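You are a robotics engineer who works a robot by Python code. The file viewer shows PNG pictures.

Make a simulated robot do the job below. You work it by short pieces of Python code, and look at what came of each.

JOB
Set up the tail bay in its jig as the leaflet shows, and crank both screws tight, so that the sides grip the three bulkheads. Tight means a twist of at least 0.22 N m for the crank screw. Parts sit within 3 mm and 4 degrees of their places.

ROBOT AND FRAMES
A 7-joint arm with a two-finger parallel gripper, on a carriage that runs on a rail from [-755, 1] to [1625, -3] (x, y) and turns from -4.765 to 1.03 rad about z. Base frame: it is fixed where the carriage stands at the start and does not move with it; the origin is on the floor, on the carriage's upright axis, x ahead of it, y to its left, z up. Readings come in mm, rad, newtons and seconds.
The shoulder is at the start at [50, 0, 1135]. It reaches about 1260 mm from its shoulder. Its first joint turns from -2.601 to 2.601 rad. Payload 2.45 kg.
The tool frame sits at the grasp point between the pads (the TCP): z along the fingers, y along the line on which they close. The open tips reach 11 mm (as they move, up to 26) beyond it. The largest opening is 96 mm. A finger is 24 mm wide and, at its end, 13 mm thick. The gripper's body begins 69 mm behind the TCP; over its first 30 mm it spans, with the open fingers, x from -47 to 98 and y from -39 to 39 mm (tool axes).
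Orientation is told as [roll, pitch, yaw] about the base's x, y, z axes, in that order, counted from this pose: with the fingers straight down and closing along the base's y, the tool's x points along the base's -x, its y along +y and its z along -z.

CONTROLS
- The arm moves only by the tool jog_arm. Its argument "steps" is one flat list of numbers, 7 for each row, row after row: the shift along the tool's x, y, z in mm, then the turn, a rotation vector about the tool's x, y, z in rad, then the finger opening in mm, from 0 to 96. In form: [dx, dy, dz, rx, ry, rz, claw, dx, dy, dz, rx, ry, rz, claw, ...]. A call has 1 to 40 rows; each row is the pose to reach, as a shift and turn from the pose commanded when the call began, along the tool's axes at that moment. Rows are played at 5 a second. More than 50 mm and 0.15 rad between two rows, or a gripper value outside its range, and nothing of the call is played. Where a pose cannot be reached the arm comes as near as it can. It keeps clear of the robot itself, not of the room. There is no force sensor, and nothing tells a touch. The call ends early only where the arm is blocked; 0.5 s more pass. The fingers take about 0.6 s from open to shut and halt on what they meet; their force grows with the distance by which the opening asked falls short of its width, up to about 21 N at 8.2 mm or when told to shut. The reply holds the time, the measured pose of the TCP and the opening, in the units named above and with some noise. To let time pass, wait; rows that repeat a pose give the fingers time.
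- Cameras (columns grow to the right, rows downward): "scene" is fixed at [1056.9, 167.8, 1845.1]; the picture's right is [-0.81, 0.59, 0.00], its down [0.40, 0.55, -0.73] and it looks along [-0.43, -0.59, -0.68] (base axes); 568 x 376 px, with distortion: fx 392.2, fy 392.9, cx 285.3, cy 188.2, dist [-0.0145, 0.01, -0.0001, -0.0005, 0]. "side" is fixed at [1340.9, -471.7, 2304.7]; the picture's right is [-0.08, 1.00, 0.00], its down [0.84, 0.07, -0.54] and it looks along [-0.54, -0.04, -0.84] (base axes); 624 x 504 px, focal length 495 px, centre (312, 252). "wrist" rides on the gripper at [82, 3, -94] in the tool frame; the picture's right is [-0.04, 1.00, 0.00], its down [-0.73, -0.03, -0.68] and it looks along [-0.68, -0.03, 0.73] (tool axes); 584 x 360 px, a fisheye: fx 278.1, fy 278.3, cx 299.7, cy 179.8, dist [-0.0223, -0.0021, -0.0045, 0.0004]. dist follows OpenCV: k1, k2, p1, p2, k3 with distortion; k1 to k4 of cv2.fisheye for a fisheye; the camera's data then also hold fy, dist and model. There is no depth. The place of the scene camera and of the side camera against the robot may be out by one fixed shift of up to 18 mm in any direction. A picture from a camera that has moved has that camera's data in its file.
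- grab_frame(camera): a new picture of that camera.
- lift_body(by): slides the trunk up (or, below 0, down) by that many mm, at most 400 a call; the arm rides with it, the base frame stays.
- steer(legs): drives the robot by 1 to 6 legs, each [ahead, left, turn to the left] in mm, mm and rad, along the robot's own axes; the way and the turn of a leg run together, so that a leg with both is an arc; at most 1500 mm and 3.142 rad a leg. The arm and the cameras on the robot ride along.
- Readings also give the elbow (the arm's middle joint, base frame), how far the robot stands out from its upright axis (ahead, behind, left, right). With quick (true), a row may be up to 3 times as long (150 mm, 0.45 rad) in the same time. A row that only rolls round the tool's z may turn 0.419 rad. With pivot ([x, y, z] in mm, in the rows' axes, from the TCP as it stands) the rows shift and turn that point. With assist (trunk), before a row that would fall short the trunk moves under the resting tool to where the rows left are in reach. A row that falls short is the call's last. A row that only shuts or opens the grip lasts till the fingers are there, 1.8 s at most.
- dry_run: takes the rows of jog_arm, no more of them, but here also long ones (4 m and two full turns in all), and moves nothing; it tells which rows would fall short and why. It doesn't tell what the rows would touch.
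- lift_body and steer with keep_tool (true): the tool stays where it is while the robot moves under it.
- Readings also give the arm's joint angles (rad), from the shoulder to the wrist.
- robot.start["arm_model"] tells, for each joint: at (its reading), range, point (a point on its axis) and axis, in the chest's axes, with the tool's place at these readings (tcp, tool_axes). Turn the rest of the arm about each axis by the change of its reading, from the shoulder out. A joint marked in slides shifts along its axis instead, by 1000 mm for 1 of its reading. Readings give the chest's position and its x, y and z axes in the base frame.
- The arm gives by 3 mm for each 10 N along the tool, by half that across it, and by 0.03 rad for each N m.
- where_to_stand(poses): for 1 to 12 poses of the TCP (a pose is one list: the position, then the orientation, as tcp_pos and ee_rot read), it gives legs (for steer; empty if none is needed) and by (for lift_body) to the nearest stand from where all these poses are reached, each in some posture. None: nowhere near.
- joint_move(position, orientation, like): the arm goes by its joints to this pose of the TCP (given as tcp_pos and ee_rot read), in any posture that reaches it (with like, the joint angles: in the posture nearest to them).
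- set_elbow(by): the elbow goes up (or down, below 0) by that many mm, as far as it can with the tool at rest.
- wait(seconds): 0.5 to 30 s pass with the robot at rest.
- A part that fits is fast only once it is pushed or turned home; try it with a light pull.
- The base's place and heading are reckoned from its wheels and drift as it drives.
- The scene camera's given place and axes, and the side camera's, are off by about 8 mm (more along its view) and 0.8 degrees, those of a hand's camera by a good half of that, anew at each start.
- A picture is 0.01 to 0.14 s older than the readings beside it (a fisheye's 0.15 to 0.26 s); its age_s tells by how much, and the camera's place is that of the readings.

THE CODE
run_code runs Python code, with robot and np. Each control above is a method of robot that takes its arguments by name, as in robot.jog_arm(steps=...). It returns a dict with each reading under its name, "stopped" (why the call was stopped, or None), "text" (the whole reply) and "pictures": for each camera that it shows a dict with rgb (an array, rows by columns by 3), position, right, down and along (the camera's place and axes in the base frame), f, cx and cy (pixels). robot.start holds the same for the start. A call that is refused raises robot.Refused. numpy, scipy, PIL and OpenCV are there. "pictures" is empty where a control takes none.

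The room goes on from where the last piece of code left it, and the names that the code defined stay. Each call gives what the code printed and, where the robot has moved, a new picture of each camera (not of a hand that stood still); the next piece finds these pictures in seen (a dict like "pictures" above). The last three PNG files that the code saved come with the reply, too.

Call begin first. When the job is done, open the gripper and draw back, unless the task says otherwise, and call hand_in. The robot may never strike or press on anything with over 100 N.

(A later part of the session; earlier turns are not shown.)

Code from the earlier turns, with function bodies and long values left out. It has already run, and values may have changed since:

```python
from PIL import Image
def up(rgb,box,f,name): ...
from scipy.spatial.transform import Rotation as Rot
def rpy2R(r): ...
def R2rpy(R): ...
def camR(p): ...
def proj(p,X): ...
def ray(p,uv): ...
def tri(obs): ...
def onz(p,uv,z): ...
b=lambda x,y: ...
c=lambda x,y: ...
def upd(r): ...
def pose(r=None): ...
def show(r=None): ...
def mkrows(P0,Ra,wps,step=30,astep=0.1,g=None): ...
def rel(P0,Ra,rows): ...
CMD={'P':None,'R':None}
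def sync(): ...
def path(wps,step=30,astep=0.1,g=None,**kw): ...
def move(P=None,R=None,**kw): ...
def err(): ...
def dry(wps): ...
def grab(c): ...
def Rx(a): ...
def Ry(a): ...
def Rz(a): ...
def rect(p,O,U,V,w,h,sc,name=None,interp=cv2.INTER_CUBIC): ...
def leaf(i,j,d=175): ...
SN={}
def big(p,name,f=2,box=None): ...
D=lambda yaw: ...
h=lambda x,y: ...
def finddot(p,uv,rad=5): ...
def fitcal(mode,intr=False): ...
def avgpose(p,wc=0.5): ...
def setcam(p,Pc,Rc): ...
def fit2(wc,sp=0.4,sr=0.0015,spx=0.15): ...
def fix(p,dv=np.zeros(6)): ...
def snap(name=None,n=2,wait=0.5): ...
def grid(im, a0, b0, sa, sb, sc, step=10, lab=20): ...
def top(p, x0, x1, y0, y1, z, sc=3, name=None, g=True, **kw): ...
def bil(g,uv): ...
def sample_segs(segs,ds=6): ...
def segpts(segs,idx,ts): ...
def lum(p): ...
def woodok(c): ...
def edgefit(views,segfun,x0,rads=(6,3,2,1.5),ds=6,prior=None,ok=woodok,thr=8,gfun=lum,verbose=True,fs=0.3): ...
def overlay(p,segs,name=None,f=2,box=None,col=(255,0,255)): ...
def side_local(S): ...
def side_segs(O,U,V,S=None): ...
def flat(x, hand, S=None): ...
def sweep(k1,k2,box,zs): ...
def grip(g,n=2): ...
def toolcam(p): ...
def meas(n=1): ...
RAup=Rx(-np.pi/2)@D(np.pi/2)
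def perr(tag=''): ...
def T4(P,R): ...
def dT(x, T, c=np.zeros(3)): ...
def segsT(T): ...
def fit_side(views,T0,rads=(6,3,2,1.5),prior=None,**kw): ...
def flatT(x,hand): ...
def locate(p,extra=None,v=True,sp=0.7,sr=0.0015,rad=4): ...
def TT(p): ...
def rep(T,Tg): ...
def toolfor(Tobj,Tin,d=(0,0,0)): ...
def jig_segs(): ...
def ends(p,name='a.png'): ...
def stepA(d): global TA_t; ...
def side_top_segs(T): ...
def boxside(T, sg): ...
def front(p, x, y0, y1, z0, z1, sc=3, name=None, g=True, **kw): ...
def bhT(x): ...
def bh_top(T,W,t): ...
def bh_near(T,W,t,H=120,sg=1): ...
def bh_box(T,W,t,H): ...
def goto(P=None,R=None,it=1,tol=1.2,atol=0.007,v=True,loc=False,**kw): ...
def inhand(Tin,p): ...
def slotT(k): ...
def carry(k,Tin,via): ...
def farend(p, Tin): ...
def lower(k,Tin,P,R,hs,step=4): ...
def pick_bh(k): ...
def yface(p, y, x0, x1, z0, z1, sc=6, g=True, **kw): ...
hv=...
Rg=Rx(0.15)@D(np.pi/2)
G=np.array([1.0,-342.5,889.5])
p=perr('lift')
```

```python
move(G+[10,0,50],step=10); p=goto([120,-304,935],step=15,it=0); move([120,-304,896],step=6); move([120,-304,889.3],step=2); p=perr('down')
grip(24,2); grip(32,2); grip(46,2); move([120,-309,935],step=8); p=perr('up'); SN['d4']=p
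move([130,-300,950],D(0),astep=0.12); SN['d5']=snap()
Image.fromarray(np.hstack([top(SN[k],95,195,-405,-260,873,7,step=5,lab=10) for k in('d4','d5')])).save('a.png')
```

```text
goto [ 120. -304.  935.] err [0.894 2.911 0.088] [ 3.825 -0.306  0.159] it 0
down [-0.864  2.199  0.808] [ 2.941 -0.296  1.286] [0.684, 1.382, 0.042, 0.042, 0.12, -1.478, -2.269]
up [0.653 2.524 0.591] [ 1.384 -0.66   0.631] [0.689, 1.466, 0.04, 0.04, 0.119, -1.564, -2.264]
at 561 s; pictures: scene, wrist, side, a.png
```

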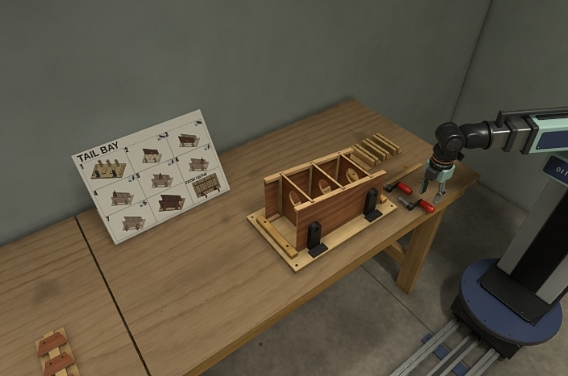

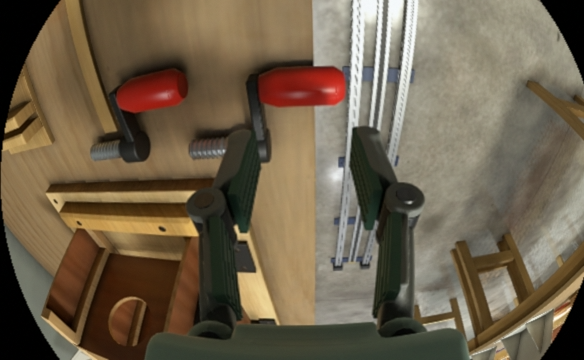

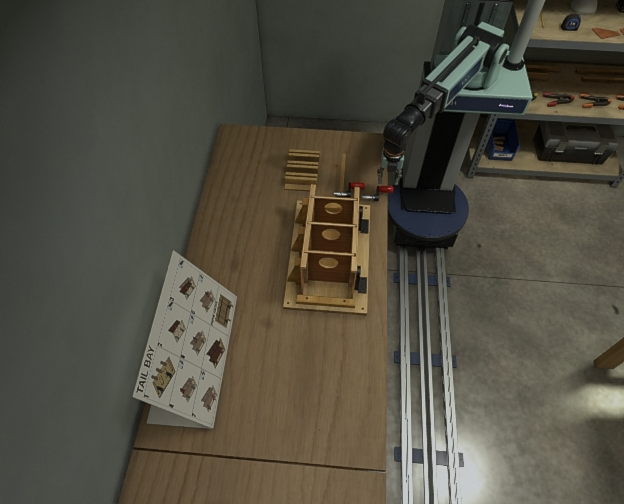

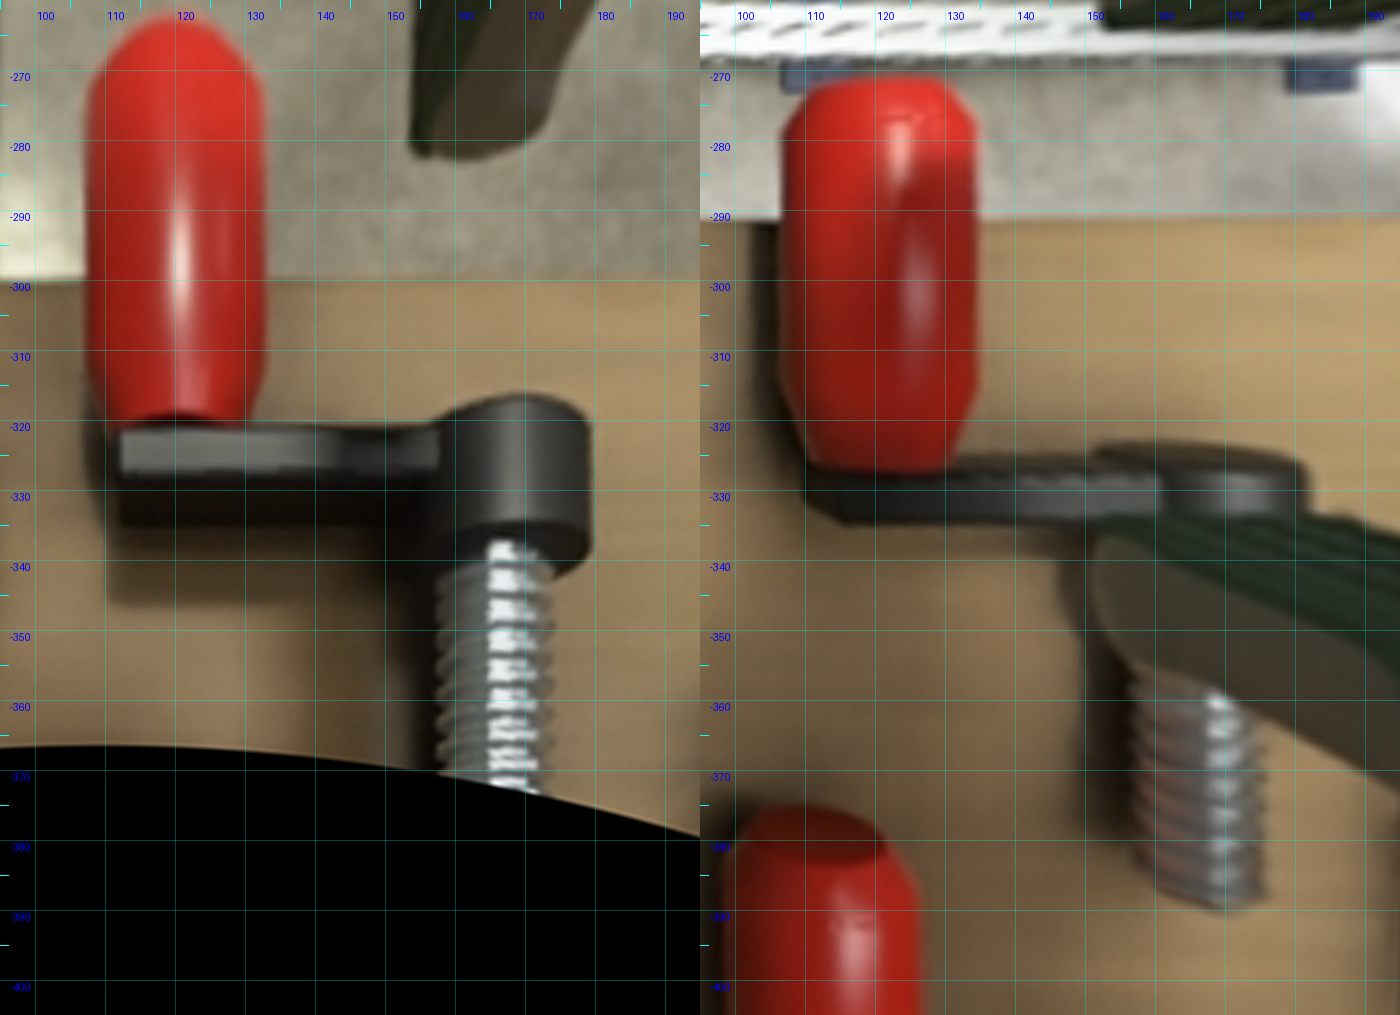

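```python
def circ(C,a,r,n=24):
    a=np.array(a,float); u=np.cross(a,[0.3,0.5,0.81]); u/=np.linalg.norm(u); v=np.cross(a,u)
    X=[C+r*(np.cos(t)*u+np.sin(t)*v) for t in np.linspace(0,2*np.pi,n+1)]
    return list(zip(X[:-1],X[1:]))
CK=dict(hub0=44.5,hub1=61.5,h0=72.5,h1=109.,h2=116.,R=46.)
def crank_wire(T):
    # origin tip, third axis = way in, first axis = toward the grip
    O,r,a=T[:3,3],T[:3,0],T[:3,2]; H=O+CK['R']*r
    return circ(O,a,8)+circ(O-a*CK['hub0'],a,12.3)+circ(O-a*CK['hub1'],a,12.3)+circ(H-a*CK['h0'],a,13)+circ(H-a*CK['h1'],a,13)+circ(H-a*CK['h2'],a,9.5)
def crankT(tip,r,a):
    r,a=np.array(r,float),np.array(a,float); return T4(tip,np.c_[r,np.cross(a,r),a])
TK=crankT([166,-387,873],[-1,0,0],[0,-1,0])
move([200,-250,960],D(np.pi/2),astep=0.12); move([200,-230,940],RAup); grip(42)
p=goto([120,-235,876],RAup,step=15); SN['e0']=p; show()
overlay(p,crank_wire(TK),'a.png',5,(170,0,400,200))
```

```text
goto [ 120. -235.  876.] err [-0.844  1.471  1.186] [0.302 6.014 2.157] it 1
t 571.6 tcp [119.6, -233.4, 876.9] rot [1.256, 1.566, 2.831] w 41.7 q [0.049, 0.902, 0.035, 0.035, -1.597, -1.534, -0.906] base [-344.6, -1.9, 0.006] chest z 1205.9 stop None
at 572 s; pictures: scene, wrist, side, a.png
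```

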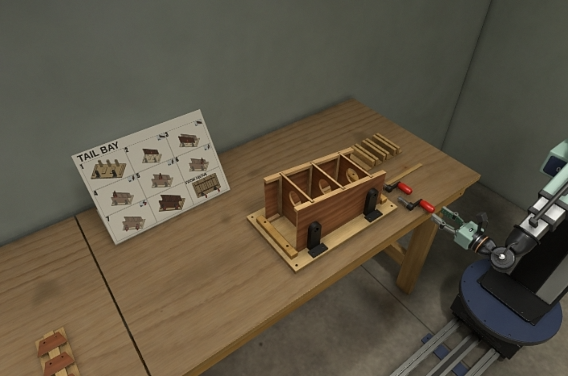

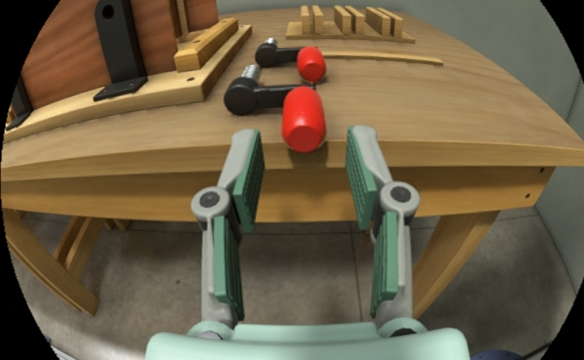

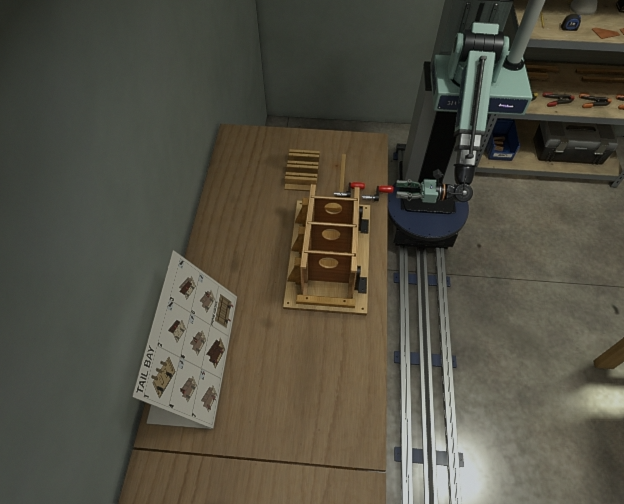

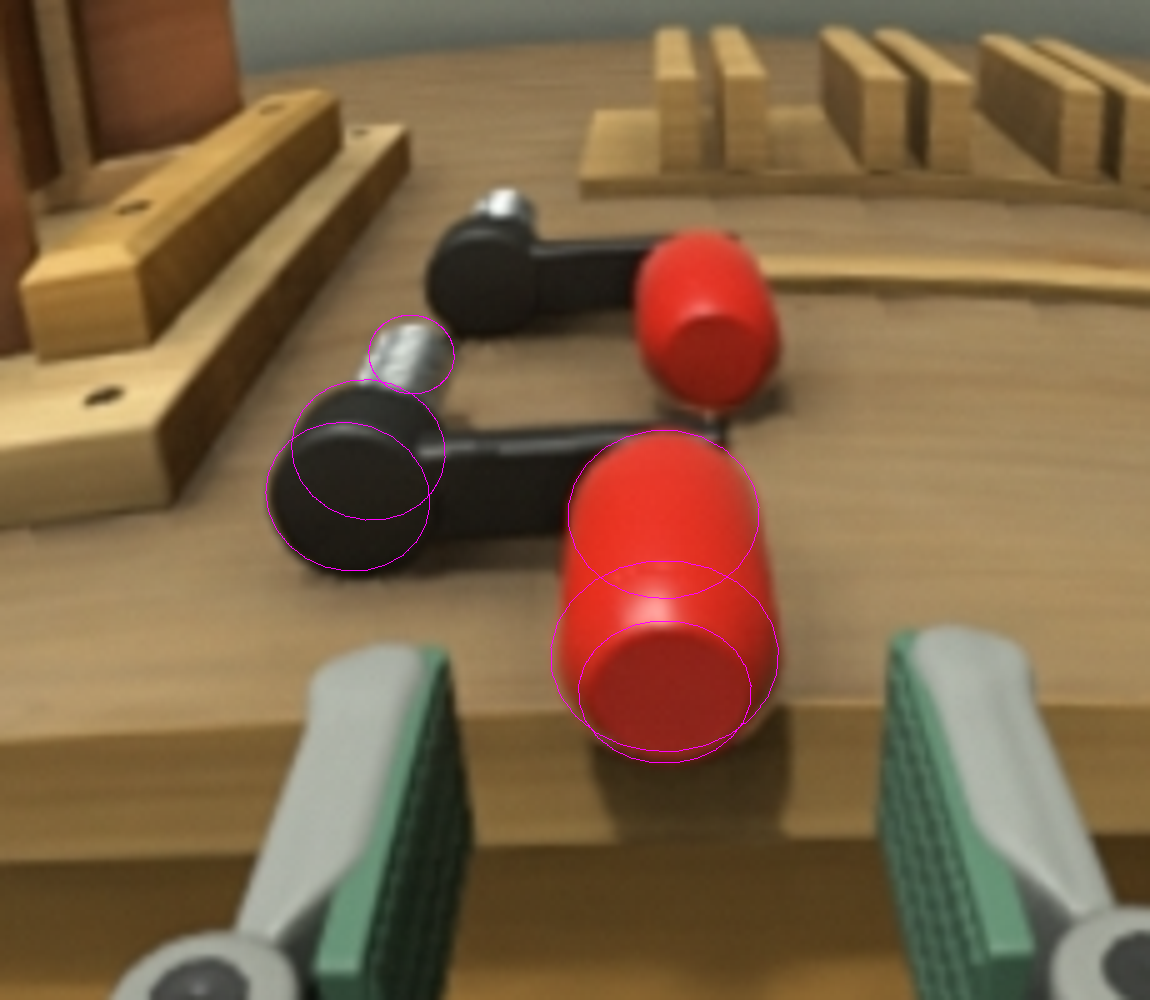

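```python
CMD['P']=CMD['P']+[-0.4,0.8,0.6]
move([120,-289,875.3],step=8); p=perr('in'); SN['e1']=p
grip(30,2); grip(0,5); p=perr('closed'); print(p['w']); SN['e2']=p
TK_t=np.linalg.inv(TT(p))@TK; print(TK_t)
move([120,-289,910],step=5); p=perr('lift'); SN['e3']=p
Image.fromarray(np.hstack([overlay(toolcam(SN[k]),crank_wire(TK_t),None,4,(190,50,340,220)) for k in('e1','e2','e3')])).save('a.png')
```

```text
in [ 0.791 -0.191  0.173] [0.903 4.307 0.934] [0.18, 0.906, 0.038, 0.038, -1.679, -1.431, -0.902]
closed [ 0.825 -0.113  0.193] [1.051 3.999 1.362] [0.18, 0.906, 0.038, 0.038, -1.679, -1.431, -0.902]
26.2
[[ -0.004  -1.      0.001  -2.21 ]
 [  1.     -0.004   0.001 -45.055]
 [ -0.001   0.001   1.     97.955]
 [  0.      0.      0.      1.   ]]
lift [ 0.845  0.902 -1.89 ] [-0.588  0.896  1.088] [0.178, 0.958, 0.028, 0.028, -1.672, -1.428, -0.949]
at 579 s; pictures: scene, wrist, side, a.png
```

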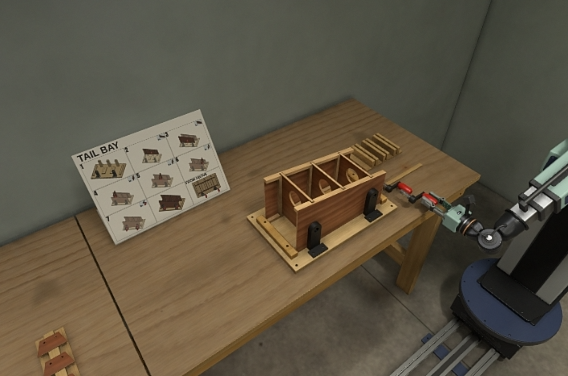

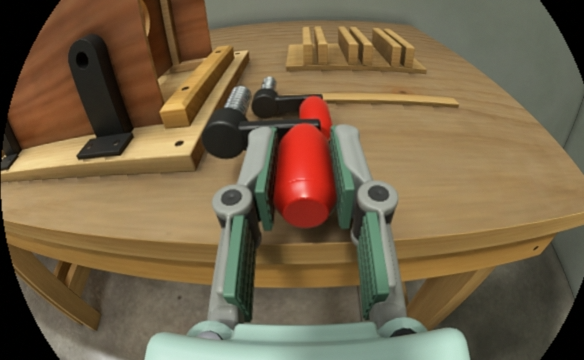

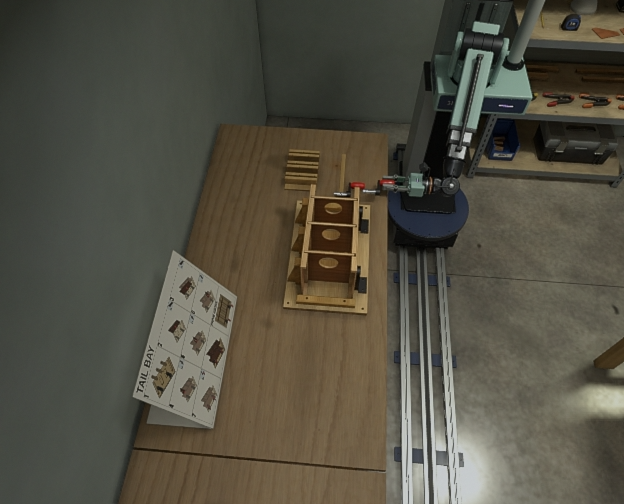

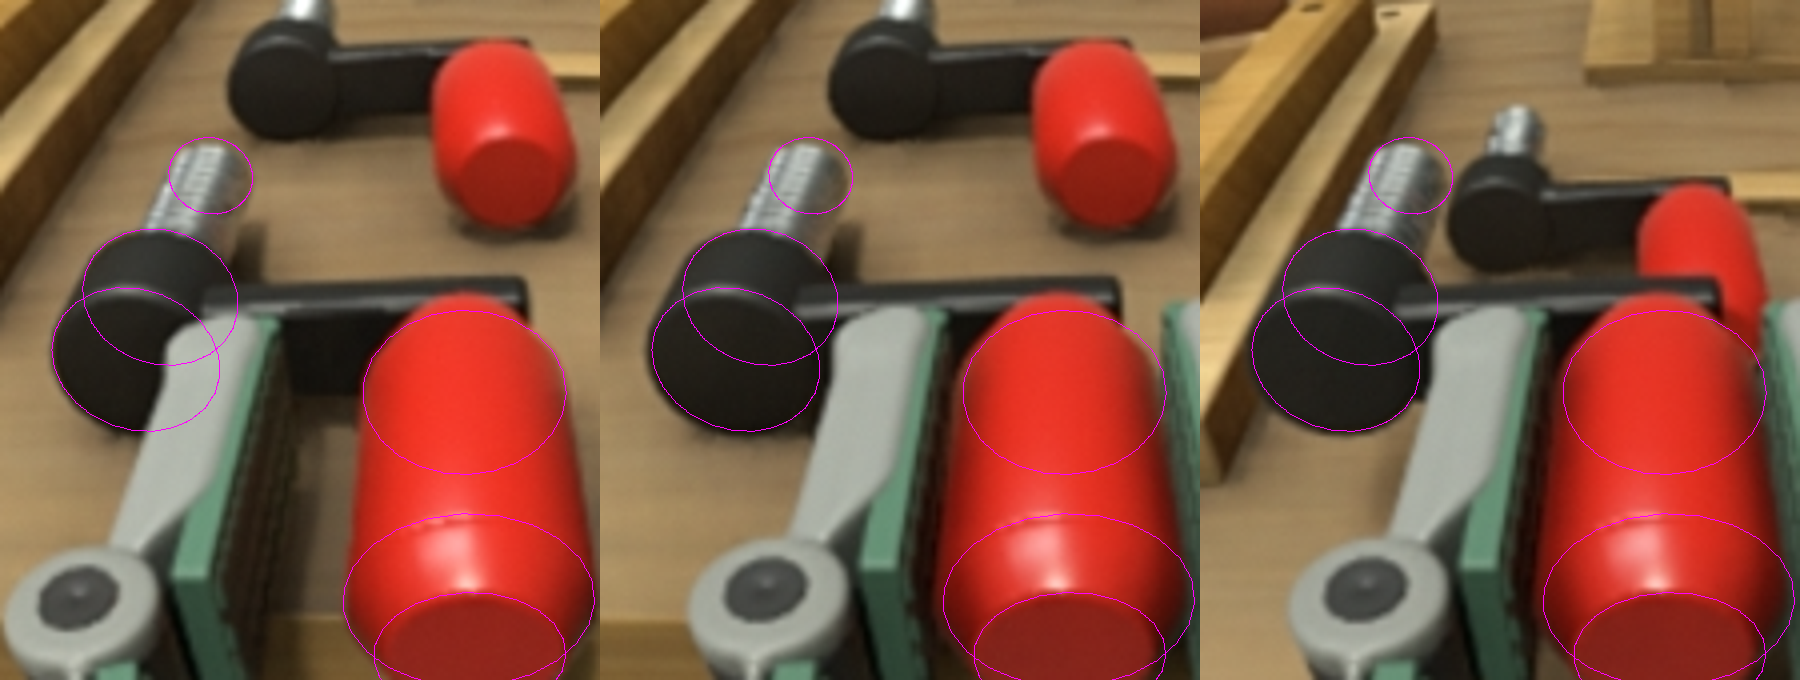

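```python
TK_t=T4([-2.4,-46,98],np.array([[-0.004,-1,0],[1,-0.004,0],[0,0,1.]])); TK_t[:3,:3]=Rot.from_matrix(TK_t[:3,:3]).as_matrix()
def br_segs(C,cam,Rb=19.5,th=16.,low=60):
    C=np.array(C,float); S=[]
    def add(A,B,N):
        A,B,N=[np.array(a,float) for a in(A,B,N)]
        o=np.array([0,-th,0]) if N@(cam-(A+B)/2)>0 else np.zeros(3)
        S.append((A+o,B+o,-N))
    for s_ in(-1,1): add(C+[s_*Rb,0,0],C+[s_*Rb,0,-low],[s_,0,0])
    ts=np.linspace(0,np.pi,25)
    for a,b_ in zip(ts[:-1],ts[1:]):
        m=(a+b_)/2; add(C+Rb*np.array([np.cos(a),0,np.sin(a)]),C+Rb*np.array([np.cos(b_),0,np.sin(b_)]),[np.cos(m),0,np.sin(m)])
    return S
brown=lambda p:(p['rgb'][...,0].astype(float)-p['rgb'][...,2])
def okbr(c): return (c[...,0]>c[...,2]+25)&(c[...,1]>0.4*c[...,0])&(c[...,1]<0.72*c[...,0])
def edgefit_br(p,C,free=(0,2),Rb=19.5,v=False):
    C=np.array(C,float); cam=p['position'].copy(); free=list(free)
    def sf(x):
        D_=np.zeros(4); D_[free]=x; return br_segs(C+D_[:3],cam-0,Rb+D_[3])
    q=dict(p); q['rgb']=p['rgb'].copy(); q['rgb'][...,0]=np.maximum(p['rgb'][...,0],p['rgb'][...,1])
    x=edgefit([q],sf,np.zeros(len(free)),rads=(4,2,1.5),ds=2,ok=okbr,gfun=lambda a:lum(p),thr=5,verbose=v); return x
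HOLE={1:np.array([305.2,-386.5,963.]),2:np.array([545.3,-386.5,963.2])}
for k,b_ in [('f0',1),('f1',1),('f7',1),('f2',1),('f2',2),('f3',2),('f4',2),('f5',2),('f6',2)]: print(k,b_,edgefit_br(SN[k],HOLE[b_],(0,2,3)))
def crank_pose(b,th,d,off=(0,0)):
    T=crankT(HOLE[b]+[off[0],-d,off[1]],Ry(-th)@[-1,0,0],[0,-1,0]); return toolfor(T,TK_t)
move([150,-265,963],step=15)
for th in (0,-1.6):
    P,R=crank_pose(1,th,-12)
    if th: path([crank_pose(1,t,-12) for t in np.linspace(0,th,14)[1:]],astep=0.14)
    p=goto(P,R,step=15,it=0); show(); SN['i%d'%(th!=0)]=p
    x=edgefit_br(p,HOLE[1],v=True); tip=(TT(p)@TK_t)[:3,3]; print('tip-hole',tip-HOLE[1]-[x[0],0,x[1]])
Image.fromarray(np.hstack([overlay(SN[k],crank_wire(TT(SN[k])@TK_t)+circ(HOLE[1],[0,1,0],8.5)+br_segs(HOLE[1],SN[k]['position']),None,6,(180,30,310,180)) for k in('i0','i1')])).save('a.png')
```

```text
f0 1 [-0.701 -0.462  0.47 ]
f1 1 [0.049 0.304 0.274]
f7 1 [ 0.008 -0.772  0.234]
f2 1 [-1.456  0.122  0.096]
f2 2 [-1.587 -0.055 -0.09 ]
f3 2 [0.032 0.625 0.237]
f4 2 [ 0.363 -0.192  0.235]
f5 2 [-0.488  0.262  0.068]
f6 2 [-0.46  -0.239 -0.239]
goto [ 259.21  -276.5    965.584] err [0.088 0.596 0.033] [ 0.22  -4.533 -0.356] it 0
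t 583.3 tcp [259.6, -276.5, 965.7] rot [-0.882, 1.571, 0.69] w 26.2 q [0.113, 1.164, 0.073, 0.073, -1.614, -1.47, -1.162] base [-344.6, -1.9, 0.006] chest z 1205.9 stop None
fit [-0.791 -0.267] n [67] med 0.18
tip-hole [ 0.854 12.582  0.491]
goto [ 309.126 -276.5   1008.895] err [ 0.258 -0.281 -0.337] [-0.555  2.523  2.501] it 0
t 587.1 tcp [310.0, -276.7, 1008.7] rot [1.571, -0.036, -3.14] w 26.2 q [0.105, 1.255, 0.089, 0.091, -1.604, -1.475, -2.859] base [-344.6, -1.9, 0.006] chest z 1205.9 stop None
fit [-0.518  0.304] n [78] med 0.1
tip-hole [ 0.907 11.684 -0.579]
at 587 s; pictures: scene, wrist, side, a.png
```

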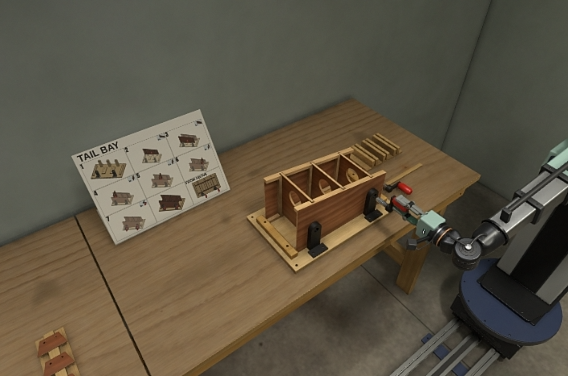

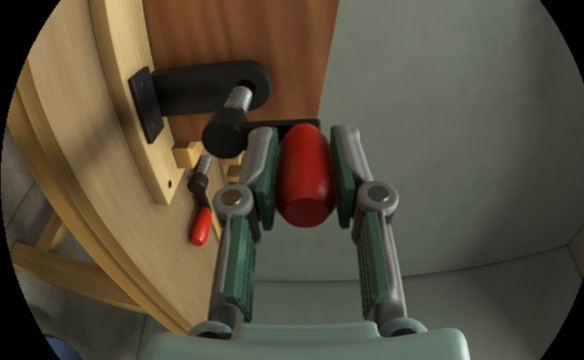

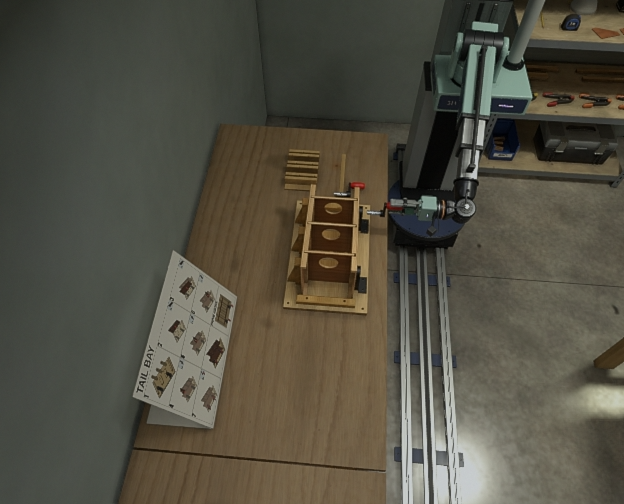

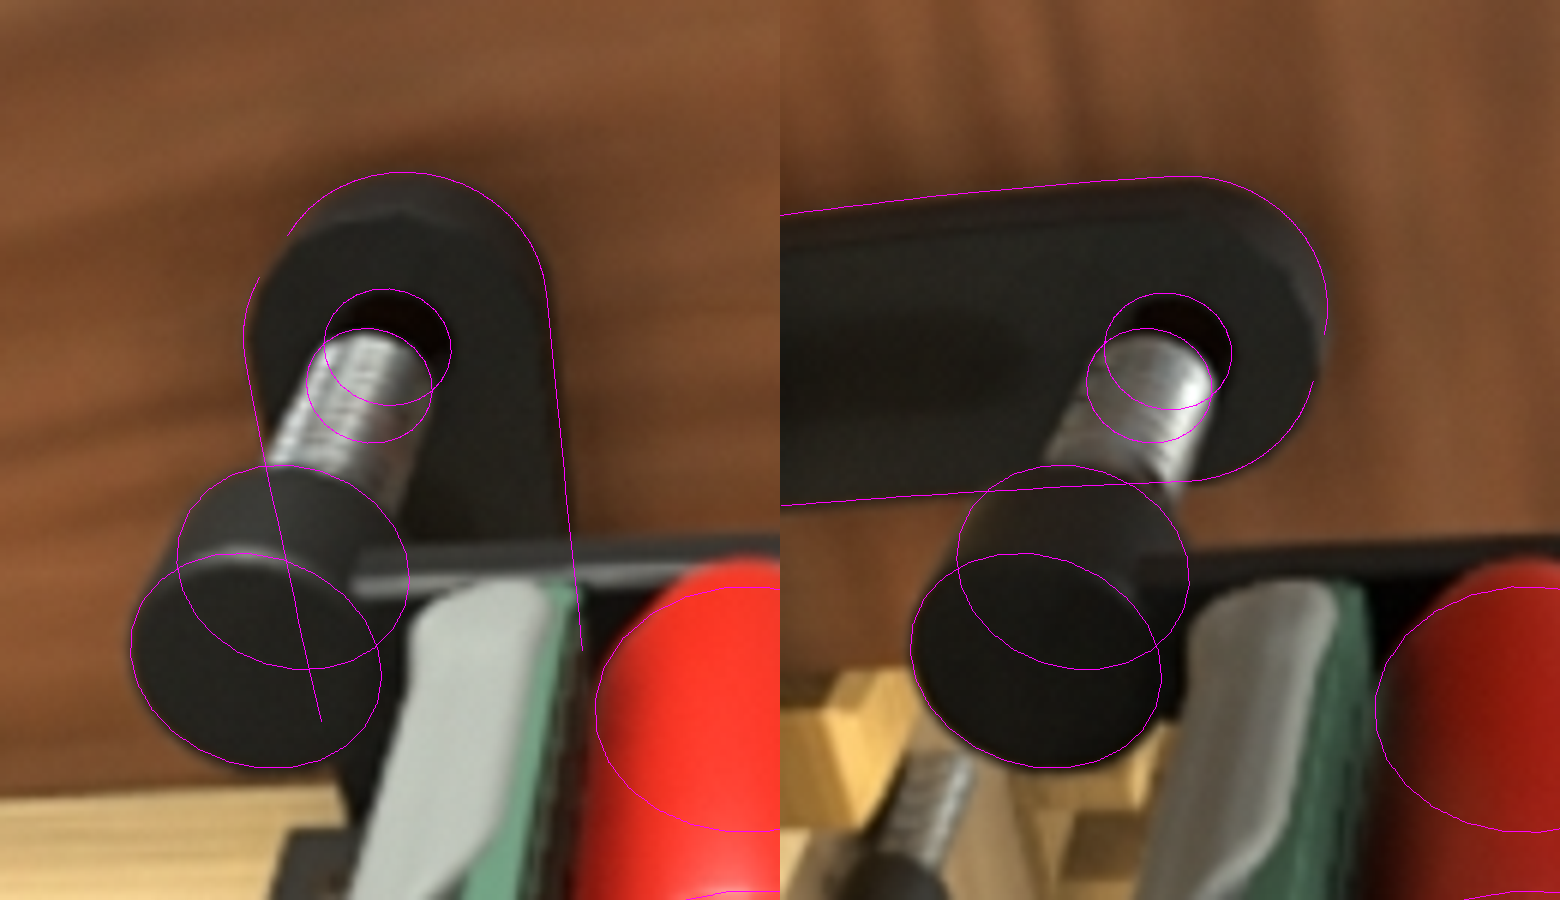

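```python
HOLE[1]=np.array([304.8,-386.5,963.]); HOLE[2]=np.array([545.1,-386.5,963.2])
LOG=[]
def cstate(b,th,d,tag='',vis=True):
    p=snap(n=1); T=TT(p)@TK_t; e=p['Pt']-CMD['P']; a=Rot.from_matrix(p['Rt']@CMD['R'].T).as_rotvec()*1000
    s_='%s th %.2f d %.1f | tip d %.1f err %s rot %s w %.1f J7 %.2f'%(tag,th,d,HOLE[b][1]-T[1,3],e.round(1),a.round(0),p['w'],p['q'][6])
    if vis:
        try:
            x=edgefit_br(p,HOLE[b]); t=T[:3,3]-HOLE[b]-[x[0],0,x[1]]; s_+=' tip xz (%.1f %.1f)'%(t[0],t[2])
        except Exception as ex: s_+=' nofit'
    print(s_); LOG.append((b,th,d,p)); return p,e
def crop(p,f=5,box=(180,30,350,200),wire=True): return overlay(toolcam(p),crank_wire(TK_t) if wire else [],None,f,box)
CMD['P']=CMD['P']+[0.5,0,-0.4]
th=-1.6; ims=[]
for d in(-6,-3,-1,0.5,2,3.5,5,6.5):
    move(*crank_pose(1,th,d),step=2); p,e=cstate(1,th,d); ims.append(crop(p,3,(190,50,320,180)))
    if e[1]>1.6: break
while len(ims)%4: ims.append(0*ims[0])
Image.fromarray(np.vstack([np.hstack(ims[i:i+4]) for i in range(0,len(ims),4)])).save('a.png')
```

```text
th -1.60 d -6.0 | tip d -5.6 err [ 0.1 -0.3 -0.4] rot [-1.  1.  1.] w 26.2 J7 -2.86 tip xz (0.4 0.2)
 th -1.60 d -3.0 | tip d -2.0 err [ 0.5 -0.9  0.2] rot [-1.  2.  3.] w 26.2 J7 -2.86 tip xz (0.4 -0.2)
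 th -1.60 d -1.0 | tip d -1.5 err [ 0.6  0.5 -0.3] rot [-1.  1.  2.] w 26.2 J7 -2.86 tip xz (1.0 -0.5)
 th -1.60 d 0.5 | tip d 0.0 err [ 0.4  0.5 -0.8] rot [-1.  4.  3.] w 26.2 J7 -2.86 tip xz (1.3 -0.9)
 th -1.60 d 2.0 | tip d 0.8 err [ 1.3  1.3 -2.2] rot [-1.  1.  3.] w 26.2 J7 -2.86 tip xz (0.7 -1.4)
 th -1.60 d 3.5 | tip d 3.5 err [-0.1  0.1 -0. ] rot [-1.  3.  2.] w 26.2 J7 -2.86 tip xz (0.4 -0.4)
 th -1.60 d 5.0 | tip d 5.3 err [ 0.7 -0.5  0.1] rot [3. 3. 1.] w 26.2 J7 -2.86 tip xz (0.2 -0.7)
 th -1.60 d 6.5 | tip d 5.8 err [ 0.2  0.6 -0.8] rot [1. 4. 0.] w 26.2 J7 -2.86 tip xz (0.1 -1.1)
at 596 s; pictures: scene, wrist, side, a.png
```

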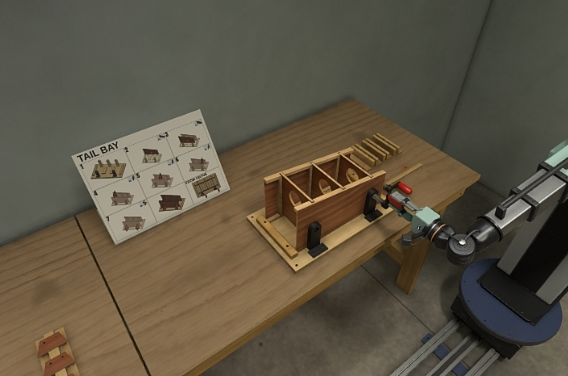

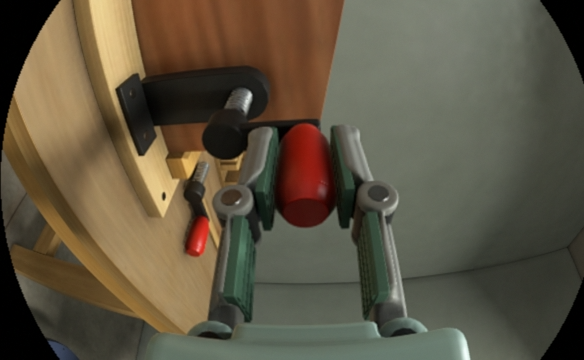

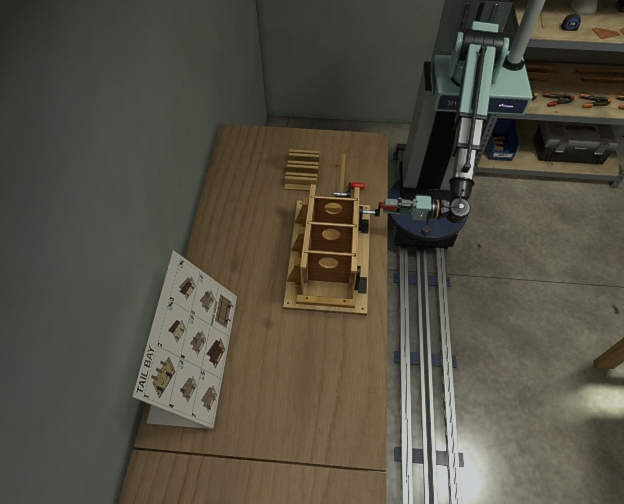

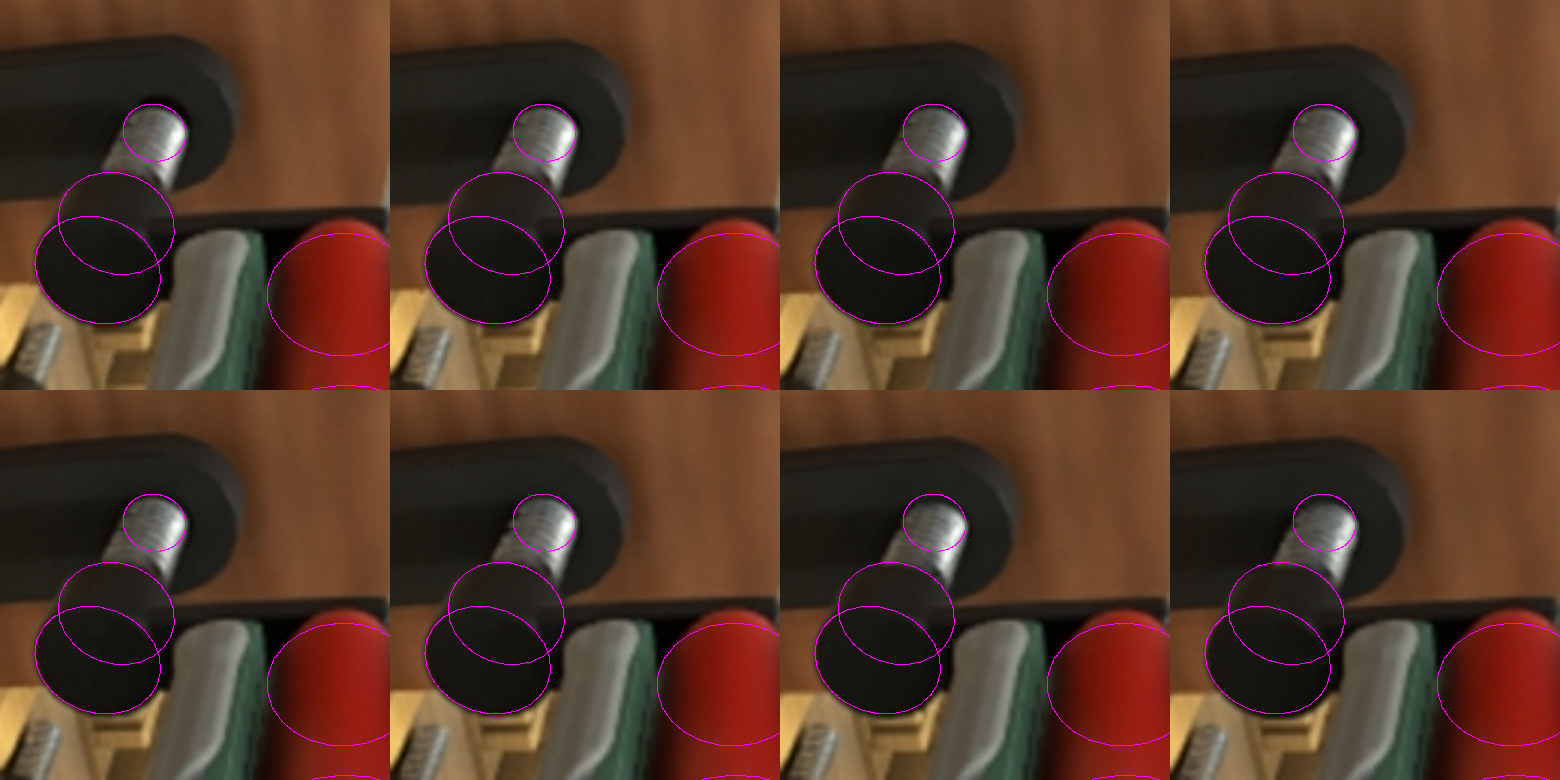

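```python
CMD['P']=CMD['P']+[0.2,0,-0.5]
ims=[]
for d in(7.5,8.5,9.5,10.5,11.5,13,14.5,16):
    move(*crank_pose(1,th,d),step=2); p,e=cstate(1,th,d); ims.append(crop(p,3,(190,50,320,180)))
    if e[1]>1.8: break
while len(ims)%4: ims.append(0*ims[0])
Image.fromarray(np.vstack([np.hstack(ims[i:i+4]) for i in range(0,len(ims),4)])).save('a.png')
```

```text
th -1.60 d 7.5 | tip d 5.9 err [ 0.2  1.6 -0.8] rot [2. 4. 0.] w 26.2 J7 -2.86 tip xz (0.0 -1.1)
 th -1.60 d 8.5 | tip d 5.9 err [ 0.2  2.5 -0.7] rot [2. 4. 0.] w 26.2 J7 -2.86 tip xz (0.0 -1.1)
at 598 s; pictures: scene, wrist, side, a.png
```

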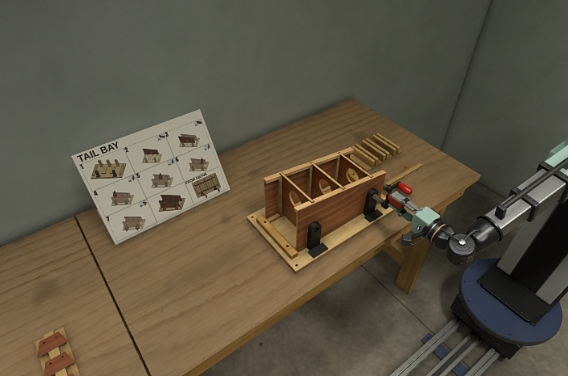

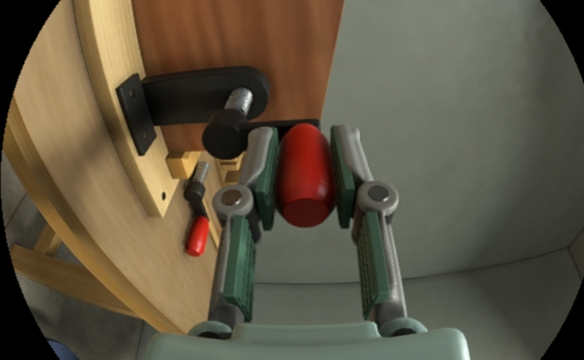

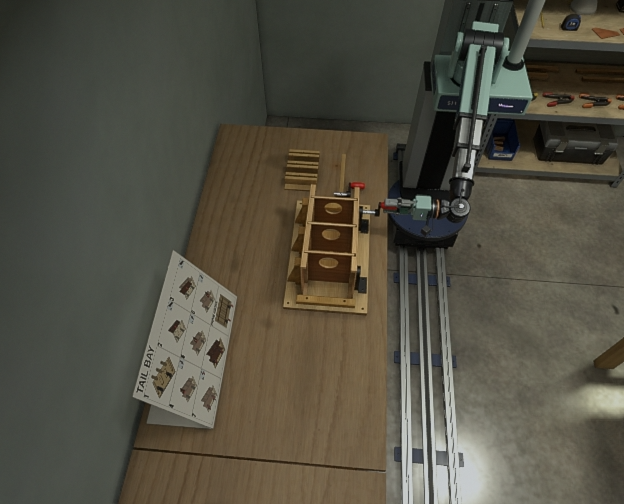

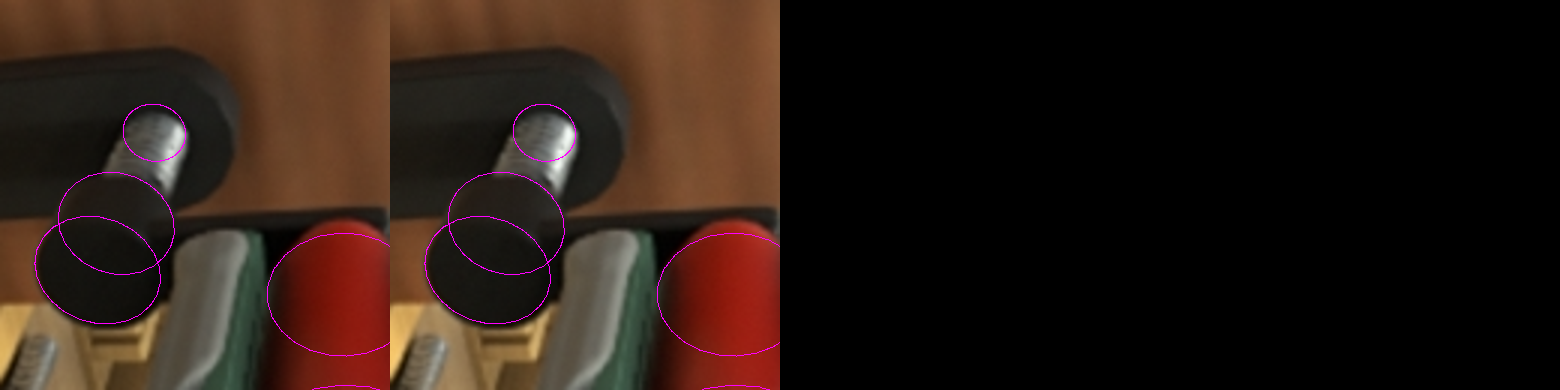

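```python
PITCH=4.
def turn(b,th0,d0,th1,d1,da=0.1,off=(0,0)):
    n=max(1,int(np.ceil(abs(th1-th0)/da)))
    return path([crank_pose(b,th0+(th1-th0)*i/n,d0+(d1-d0)*i/n,off) for i in range(1,n+1)],astep=0.15,step=20)
d=7.8; move(*crank_pose(1,th,d),step=2)
ims=[]
for i in range(8):
    th2=th+0.4; d2=d+0.4*PITCH/2/np.pi
    r=turn(1,th,d,th2,d2); th,d=th2,d2
    p,e=cstate(1,th,d); ims.append(crop(p,3,(190,50,320,180)))
    if r['stopped'] or e[1]>3.5 or abs(e[0])>2.5 or abs(e[2])>2.5: break
while len(ims)%4: ims.append(0*ims[0])
Image.fromarray(np.vstack([np.hstack(ims[i:i+4]) for i in range(0,len(ims),4)])).save('a.png')
```

```text
th -1.20 d 8.1 | tip d 6.7 err [ 0.3  1.2 -1.5] rot [1. 2. 4.] w 26.2 J7 -2.45 tip xz (0.9 -1.0)
 th -0.80 d 8.3 | tip d 6.0 err [1.3 2.  0.7] rot [1. 5. 7.] w 26.2 J7 -2.03 tip xz (1.7 -0.3)
 th -0.40 d 8.6 | tip d 7.9 err [1.6 0.6 1. ] rot [-2.  5.  3.] w 26.2 J7 -1.60 tip xz (1.4 -0.3)
 th -0.00 d 8.8 | tip d 7.0 err [0.5 1.7 0.4] rot [-8.  2.  4.] w 26.2 J7 -1.16 tip xz (1.3 1.0)
 th 0.40 d 9.1 | tip d 7.6 err [0.4 1.3 1.2] rot [-4. -3.  2.] w 26.2 J7 -0.74 tip xz (1.0 1.1)
 th 0.80 d 9.3 | tip d 7.6 err [0.4 1.5 1.2] rot [-5.  0.  1.] w 26.2 J7 -0.32 tip xz (0.4 1.4)
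 th 1.20 d 9.6 | tip d 8.2 err [0.7 1.3 0.8] rot [-4. -1. -3.] w 26.2 J7 0.08 tip xz (-0.2 1.3)
 th 1.60 d 9.8 | tip d 7.7 err [-0.5  2.   1. ] rot [-4. -1. -2.] w 26.2 J7 0.48 tip xz (-0.8 0.9)
at 613 s; pictures: scene, wrist, side, a.png
```

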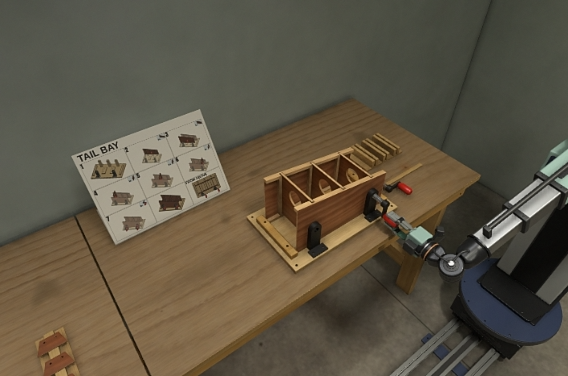

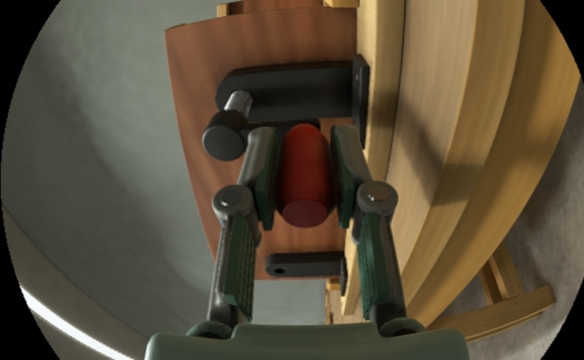

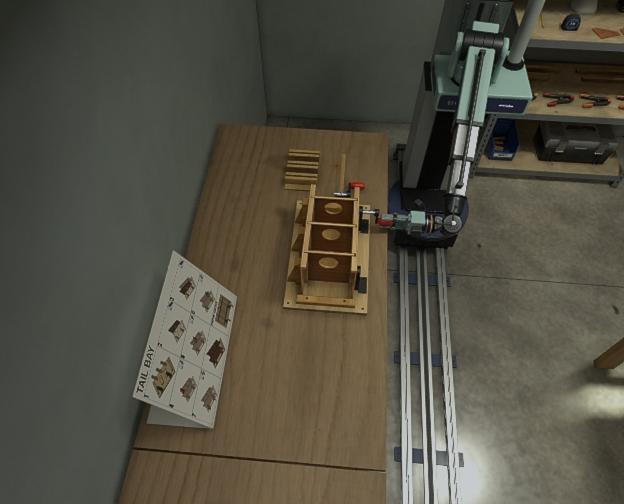

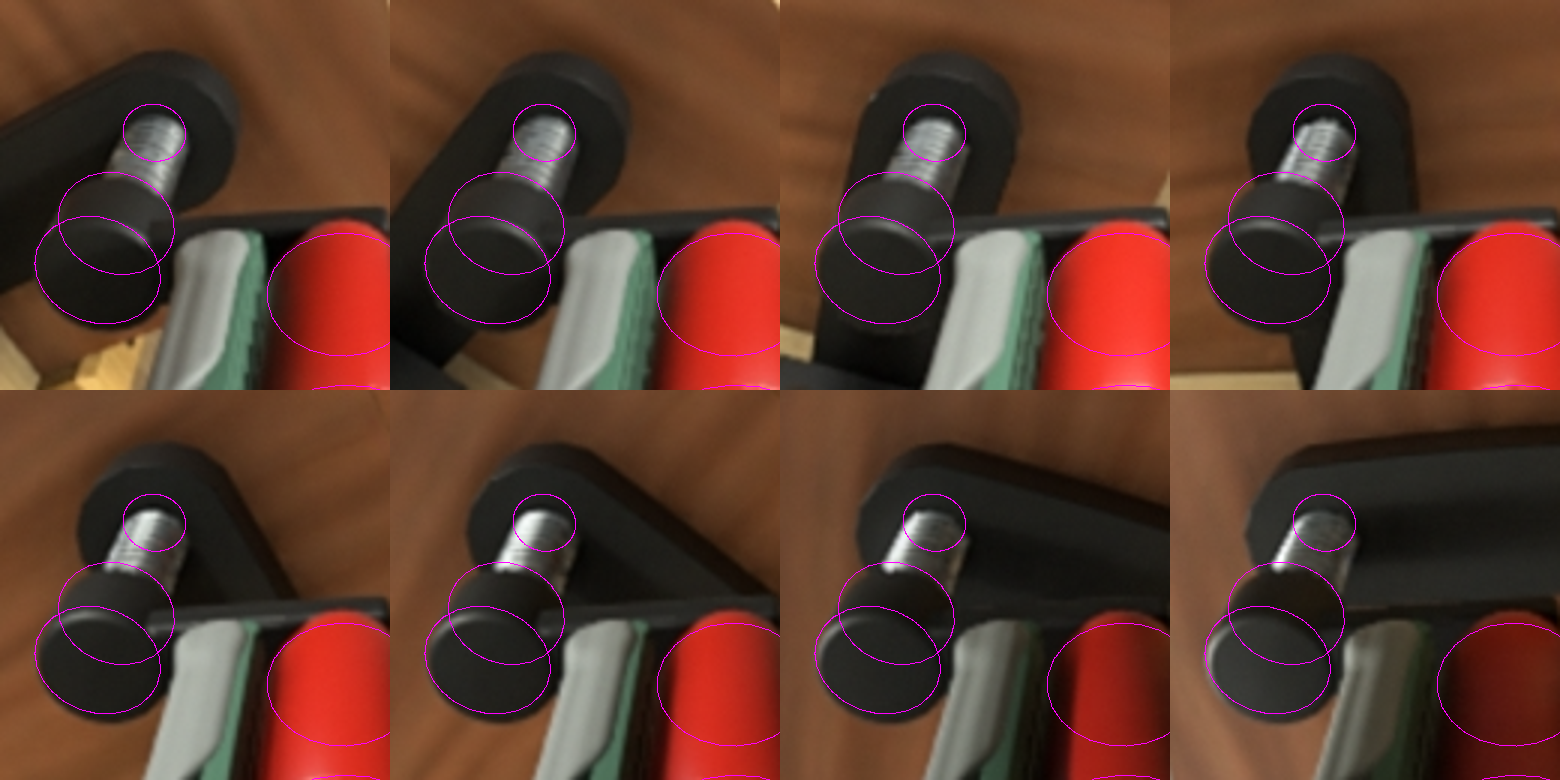

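```python
CK['R']=45.3; TK_t[:3,3]=[-3.0,-45.3,98]
ims=[]; d-=0.4
for i in range(4):
    th2=th+0.58; d2=d+0.58*PITCH/2/np.pi
    r=turn(1,th,d,th2,d2); th,d=th2,d2
    p,e=cstate(1,th,d); ims.append(crop(p,3,(190,50,320,180)))
    if r['stopped'] or e[1]>3.5 or abs(e[0])>2.5 or abs(e[2])>2.5: break
for dd in(-1.5,-3,-4.2,-1.5):
    move(*crank_pose(1,th,d+dd),step=1.5); p,e=cstate(1,th,d+dd,'pull'); ims.append(crop(p,3,(190,50,320,180)))
d-=1.5
while len(ims)%4: ims.append(0*ims[0])
Image.fromarray(np.vstack([np.hstack(ims[i:i+4]) for i in range(0,len(ims),4)])).save('a.png')
```

```text
th 2.18 d 9.8 | tip d 9.4 err [1.  0.3 0.6] rot [ 1.  1. -4.] w 26.2 J7 1.03 tip xz (-0.2 1.0)
 th 2.76 d 10.2 | tip d 9.6 err [0.2 0.5 0.4] rot [ 2. -4. -3.] w 26.2 J7 1.58 tip xz (-0.2 0.5)
 th 3.34 d 10.5 | tip d 9.9 err [-0.1  0.5  0.1] rot [-2. -1. -4.] w 26.2 J7 2.12 tip xz (-0.3 -0.1)
 th 3.92 d 10.9 | tip d 10.6 err [-0.1  0.2 -0.1] rot [ 3.  3. -1.] w 26.2 J7 2.67 tip xz (-0.3 -0.1)
pull th 3.92 d 9.4 | tip d 10.6 err [ 0.  -1.3 -0.2] rot [ 2.  3. -2.] w 26.2 J7 2.67 tip xz (-0.4 -0.0)
pull th 3.92 d 7.9 | tip d 10.5 err [-0.  -2.8 -0.2] rot [ 2.  3. -2.] w 26.2 J7 2.67 tip xz (-0.4 -0.1)
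pull th 3.92 d 6.7 | tip d 10.6 err [-0.  -4.  -0.2] rot [ 2.  3. -2.] w 26.2 J7 2.67 tip xz (-0.5 -0.0)
pull th 3.92 d 9.4 | tip d 10.6 err [-0.1 -1.3 -0.2] rot [ 2.  3. -2.] w 26.2 J7 2.67 tip xz (-0.4 -0.0)
at 626 s; pictures: scene, wrist, side, a.png
```

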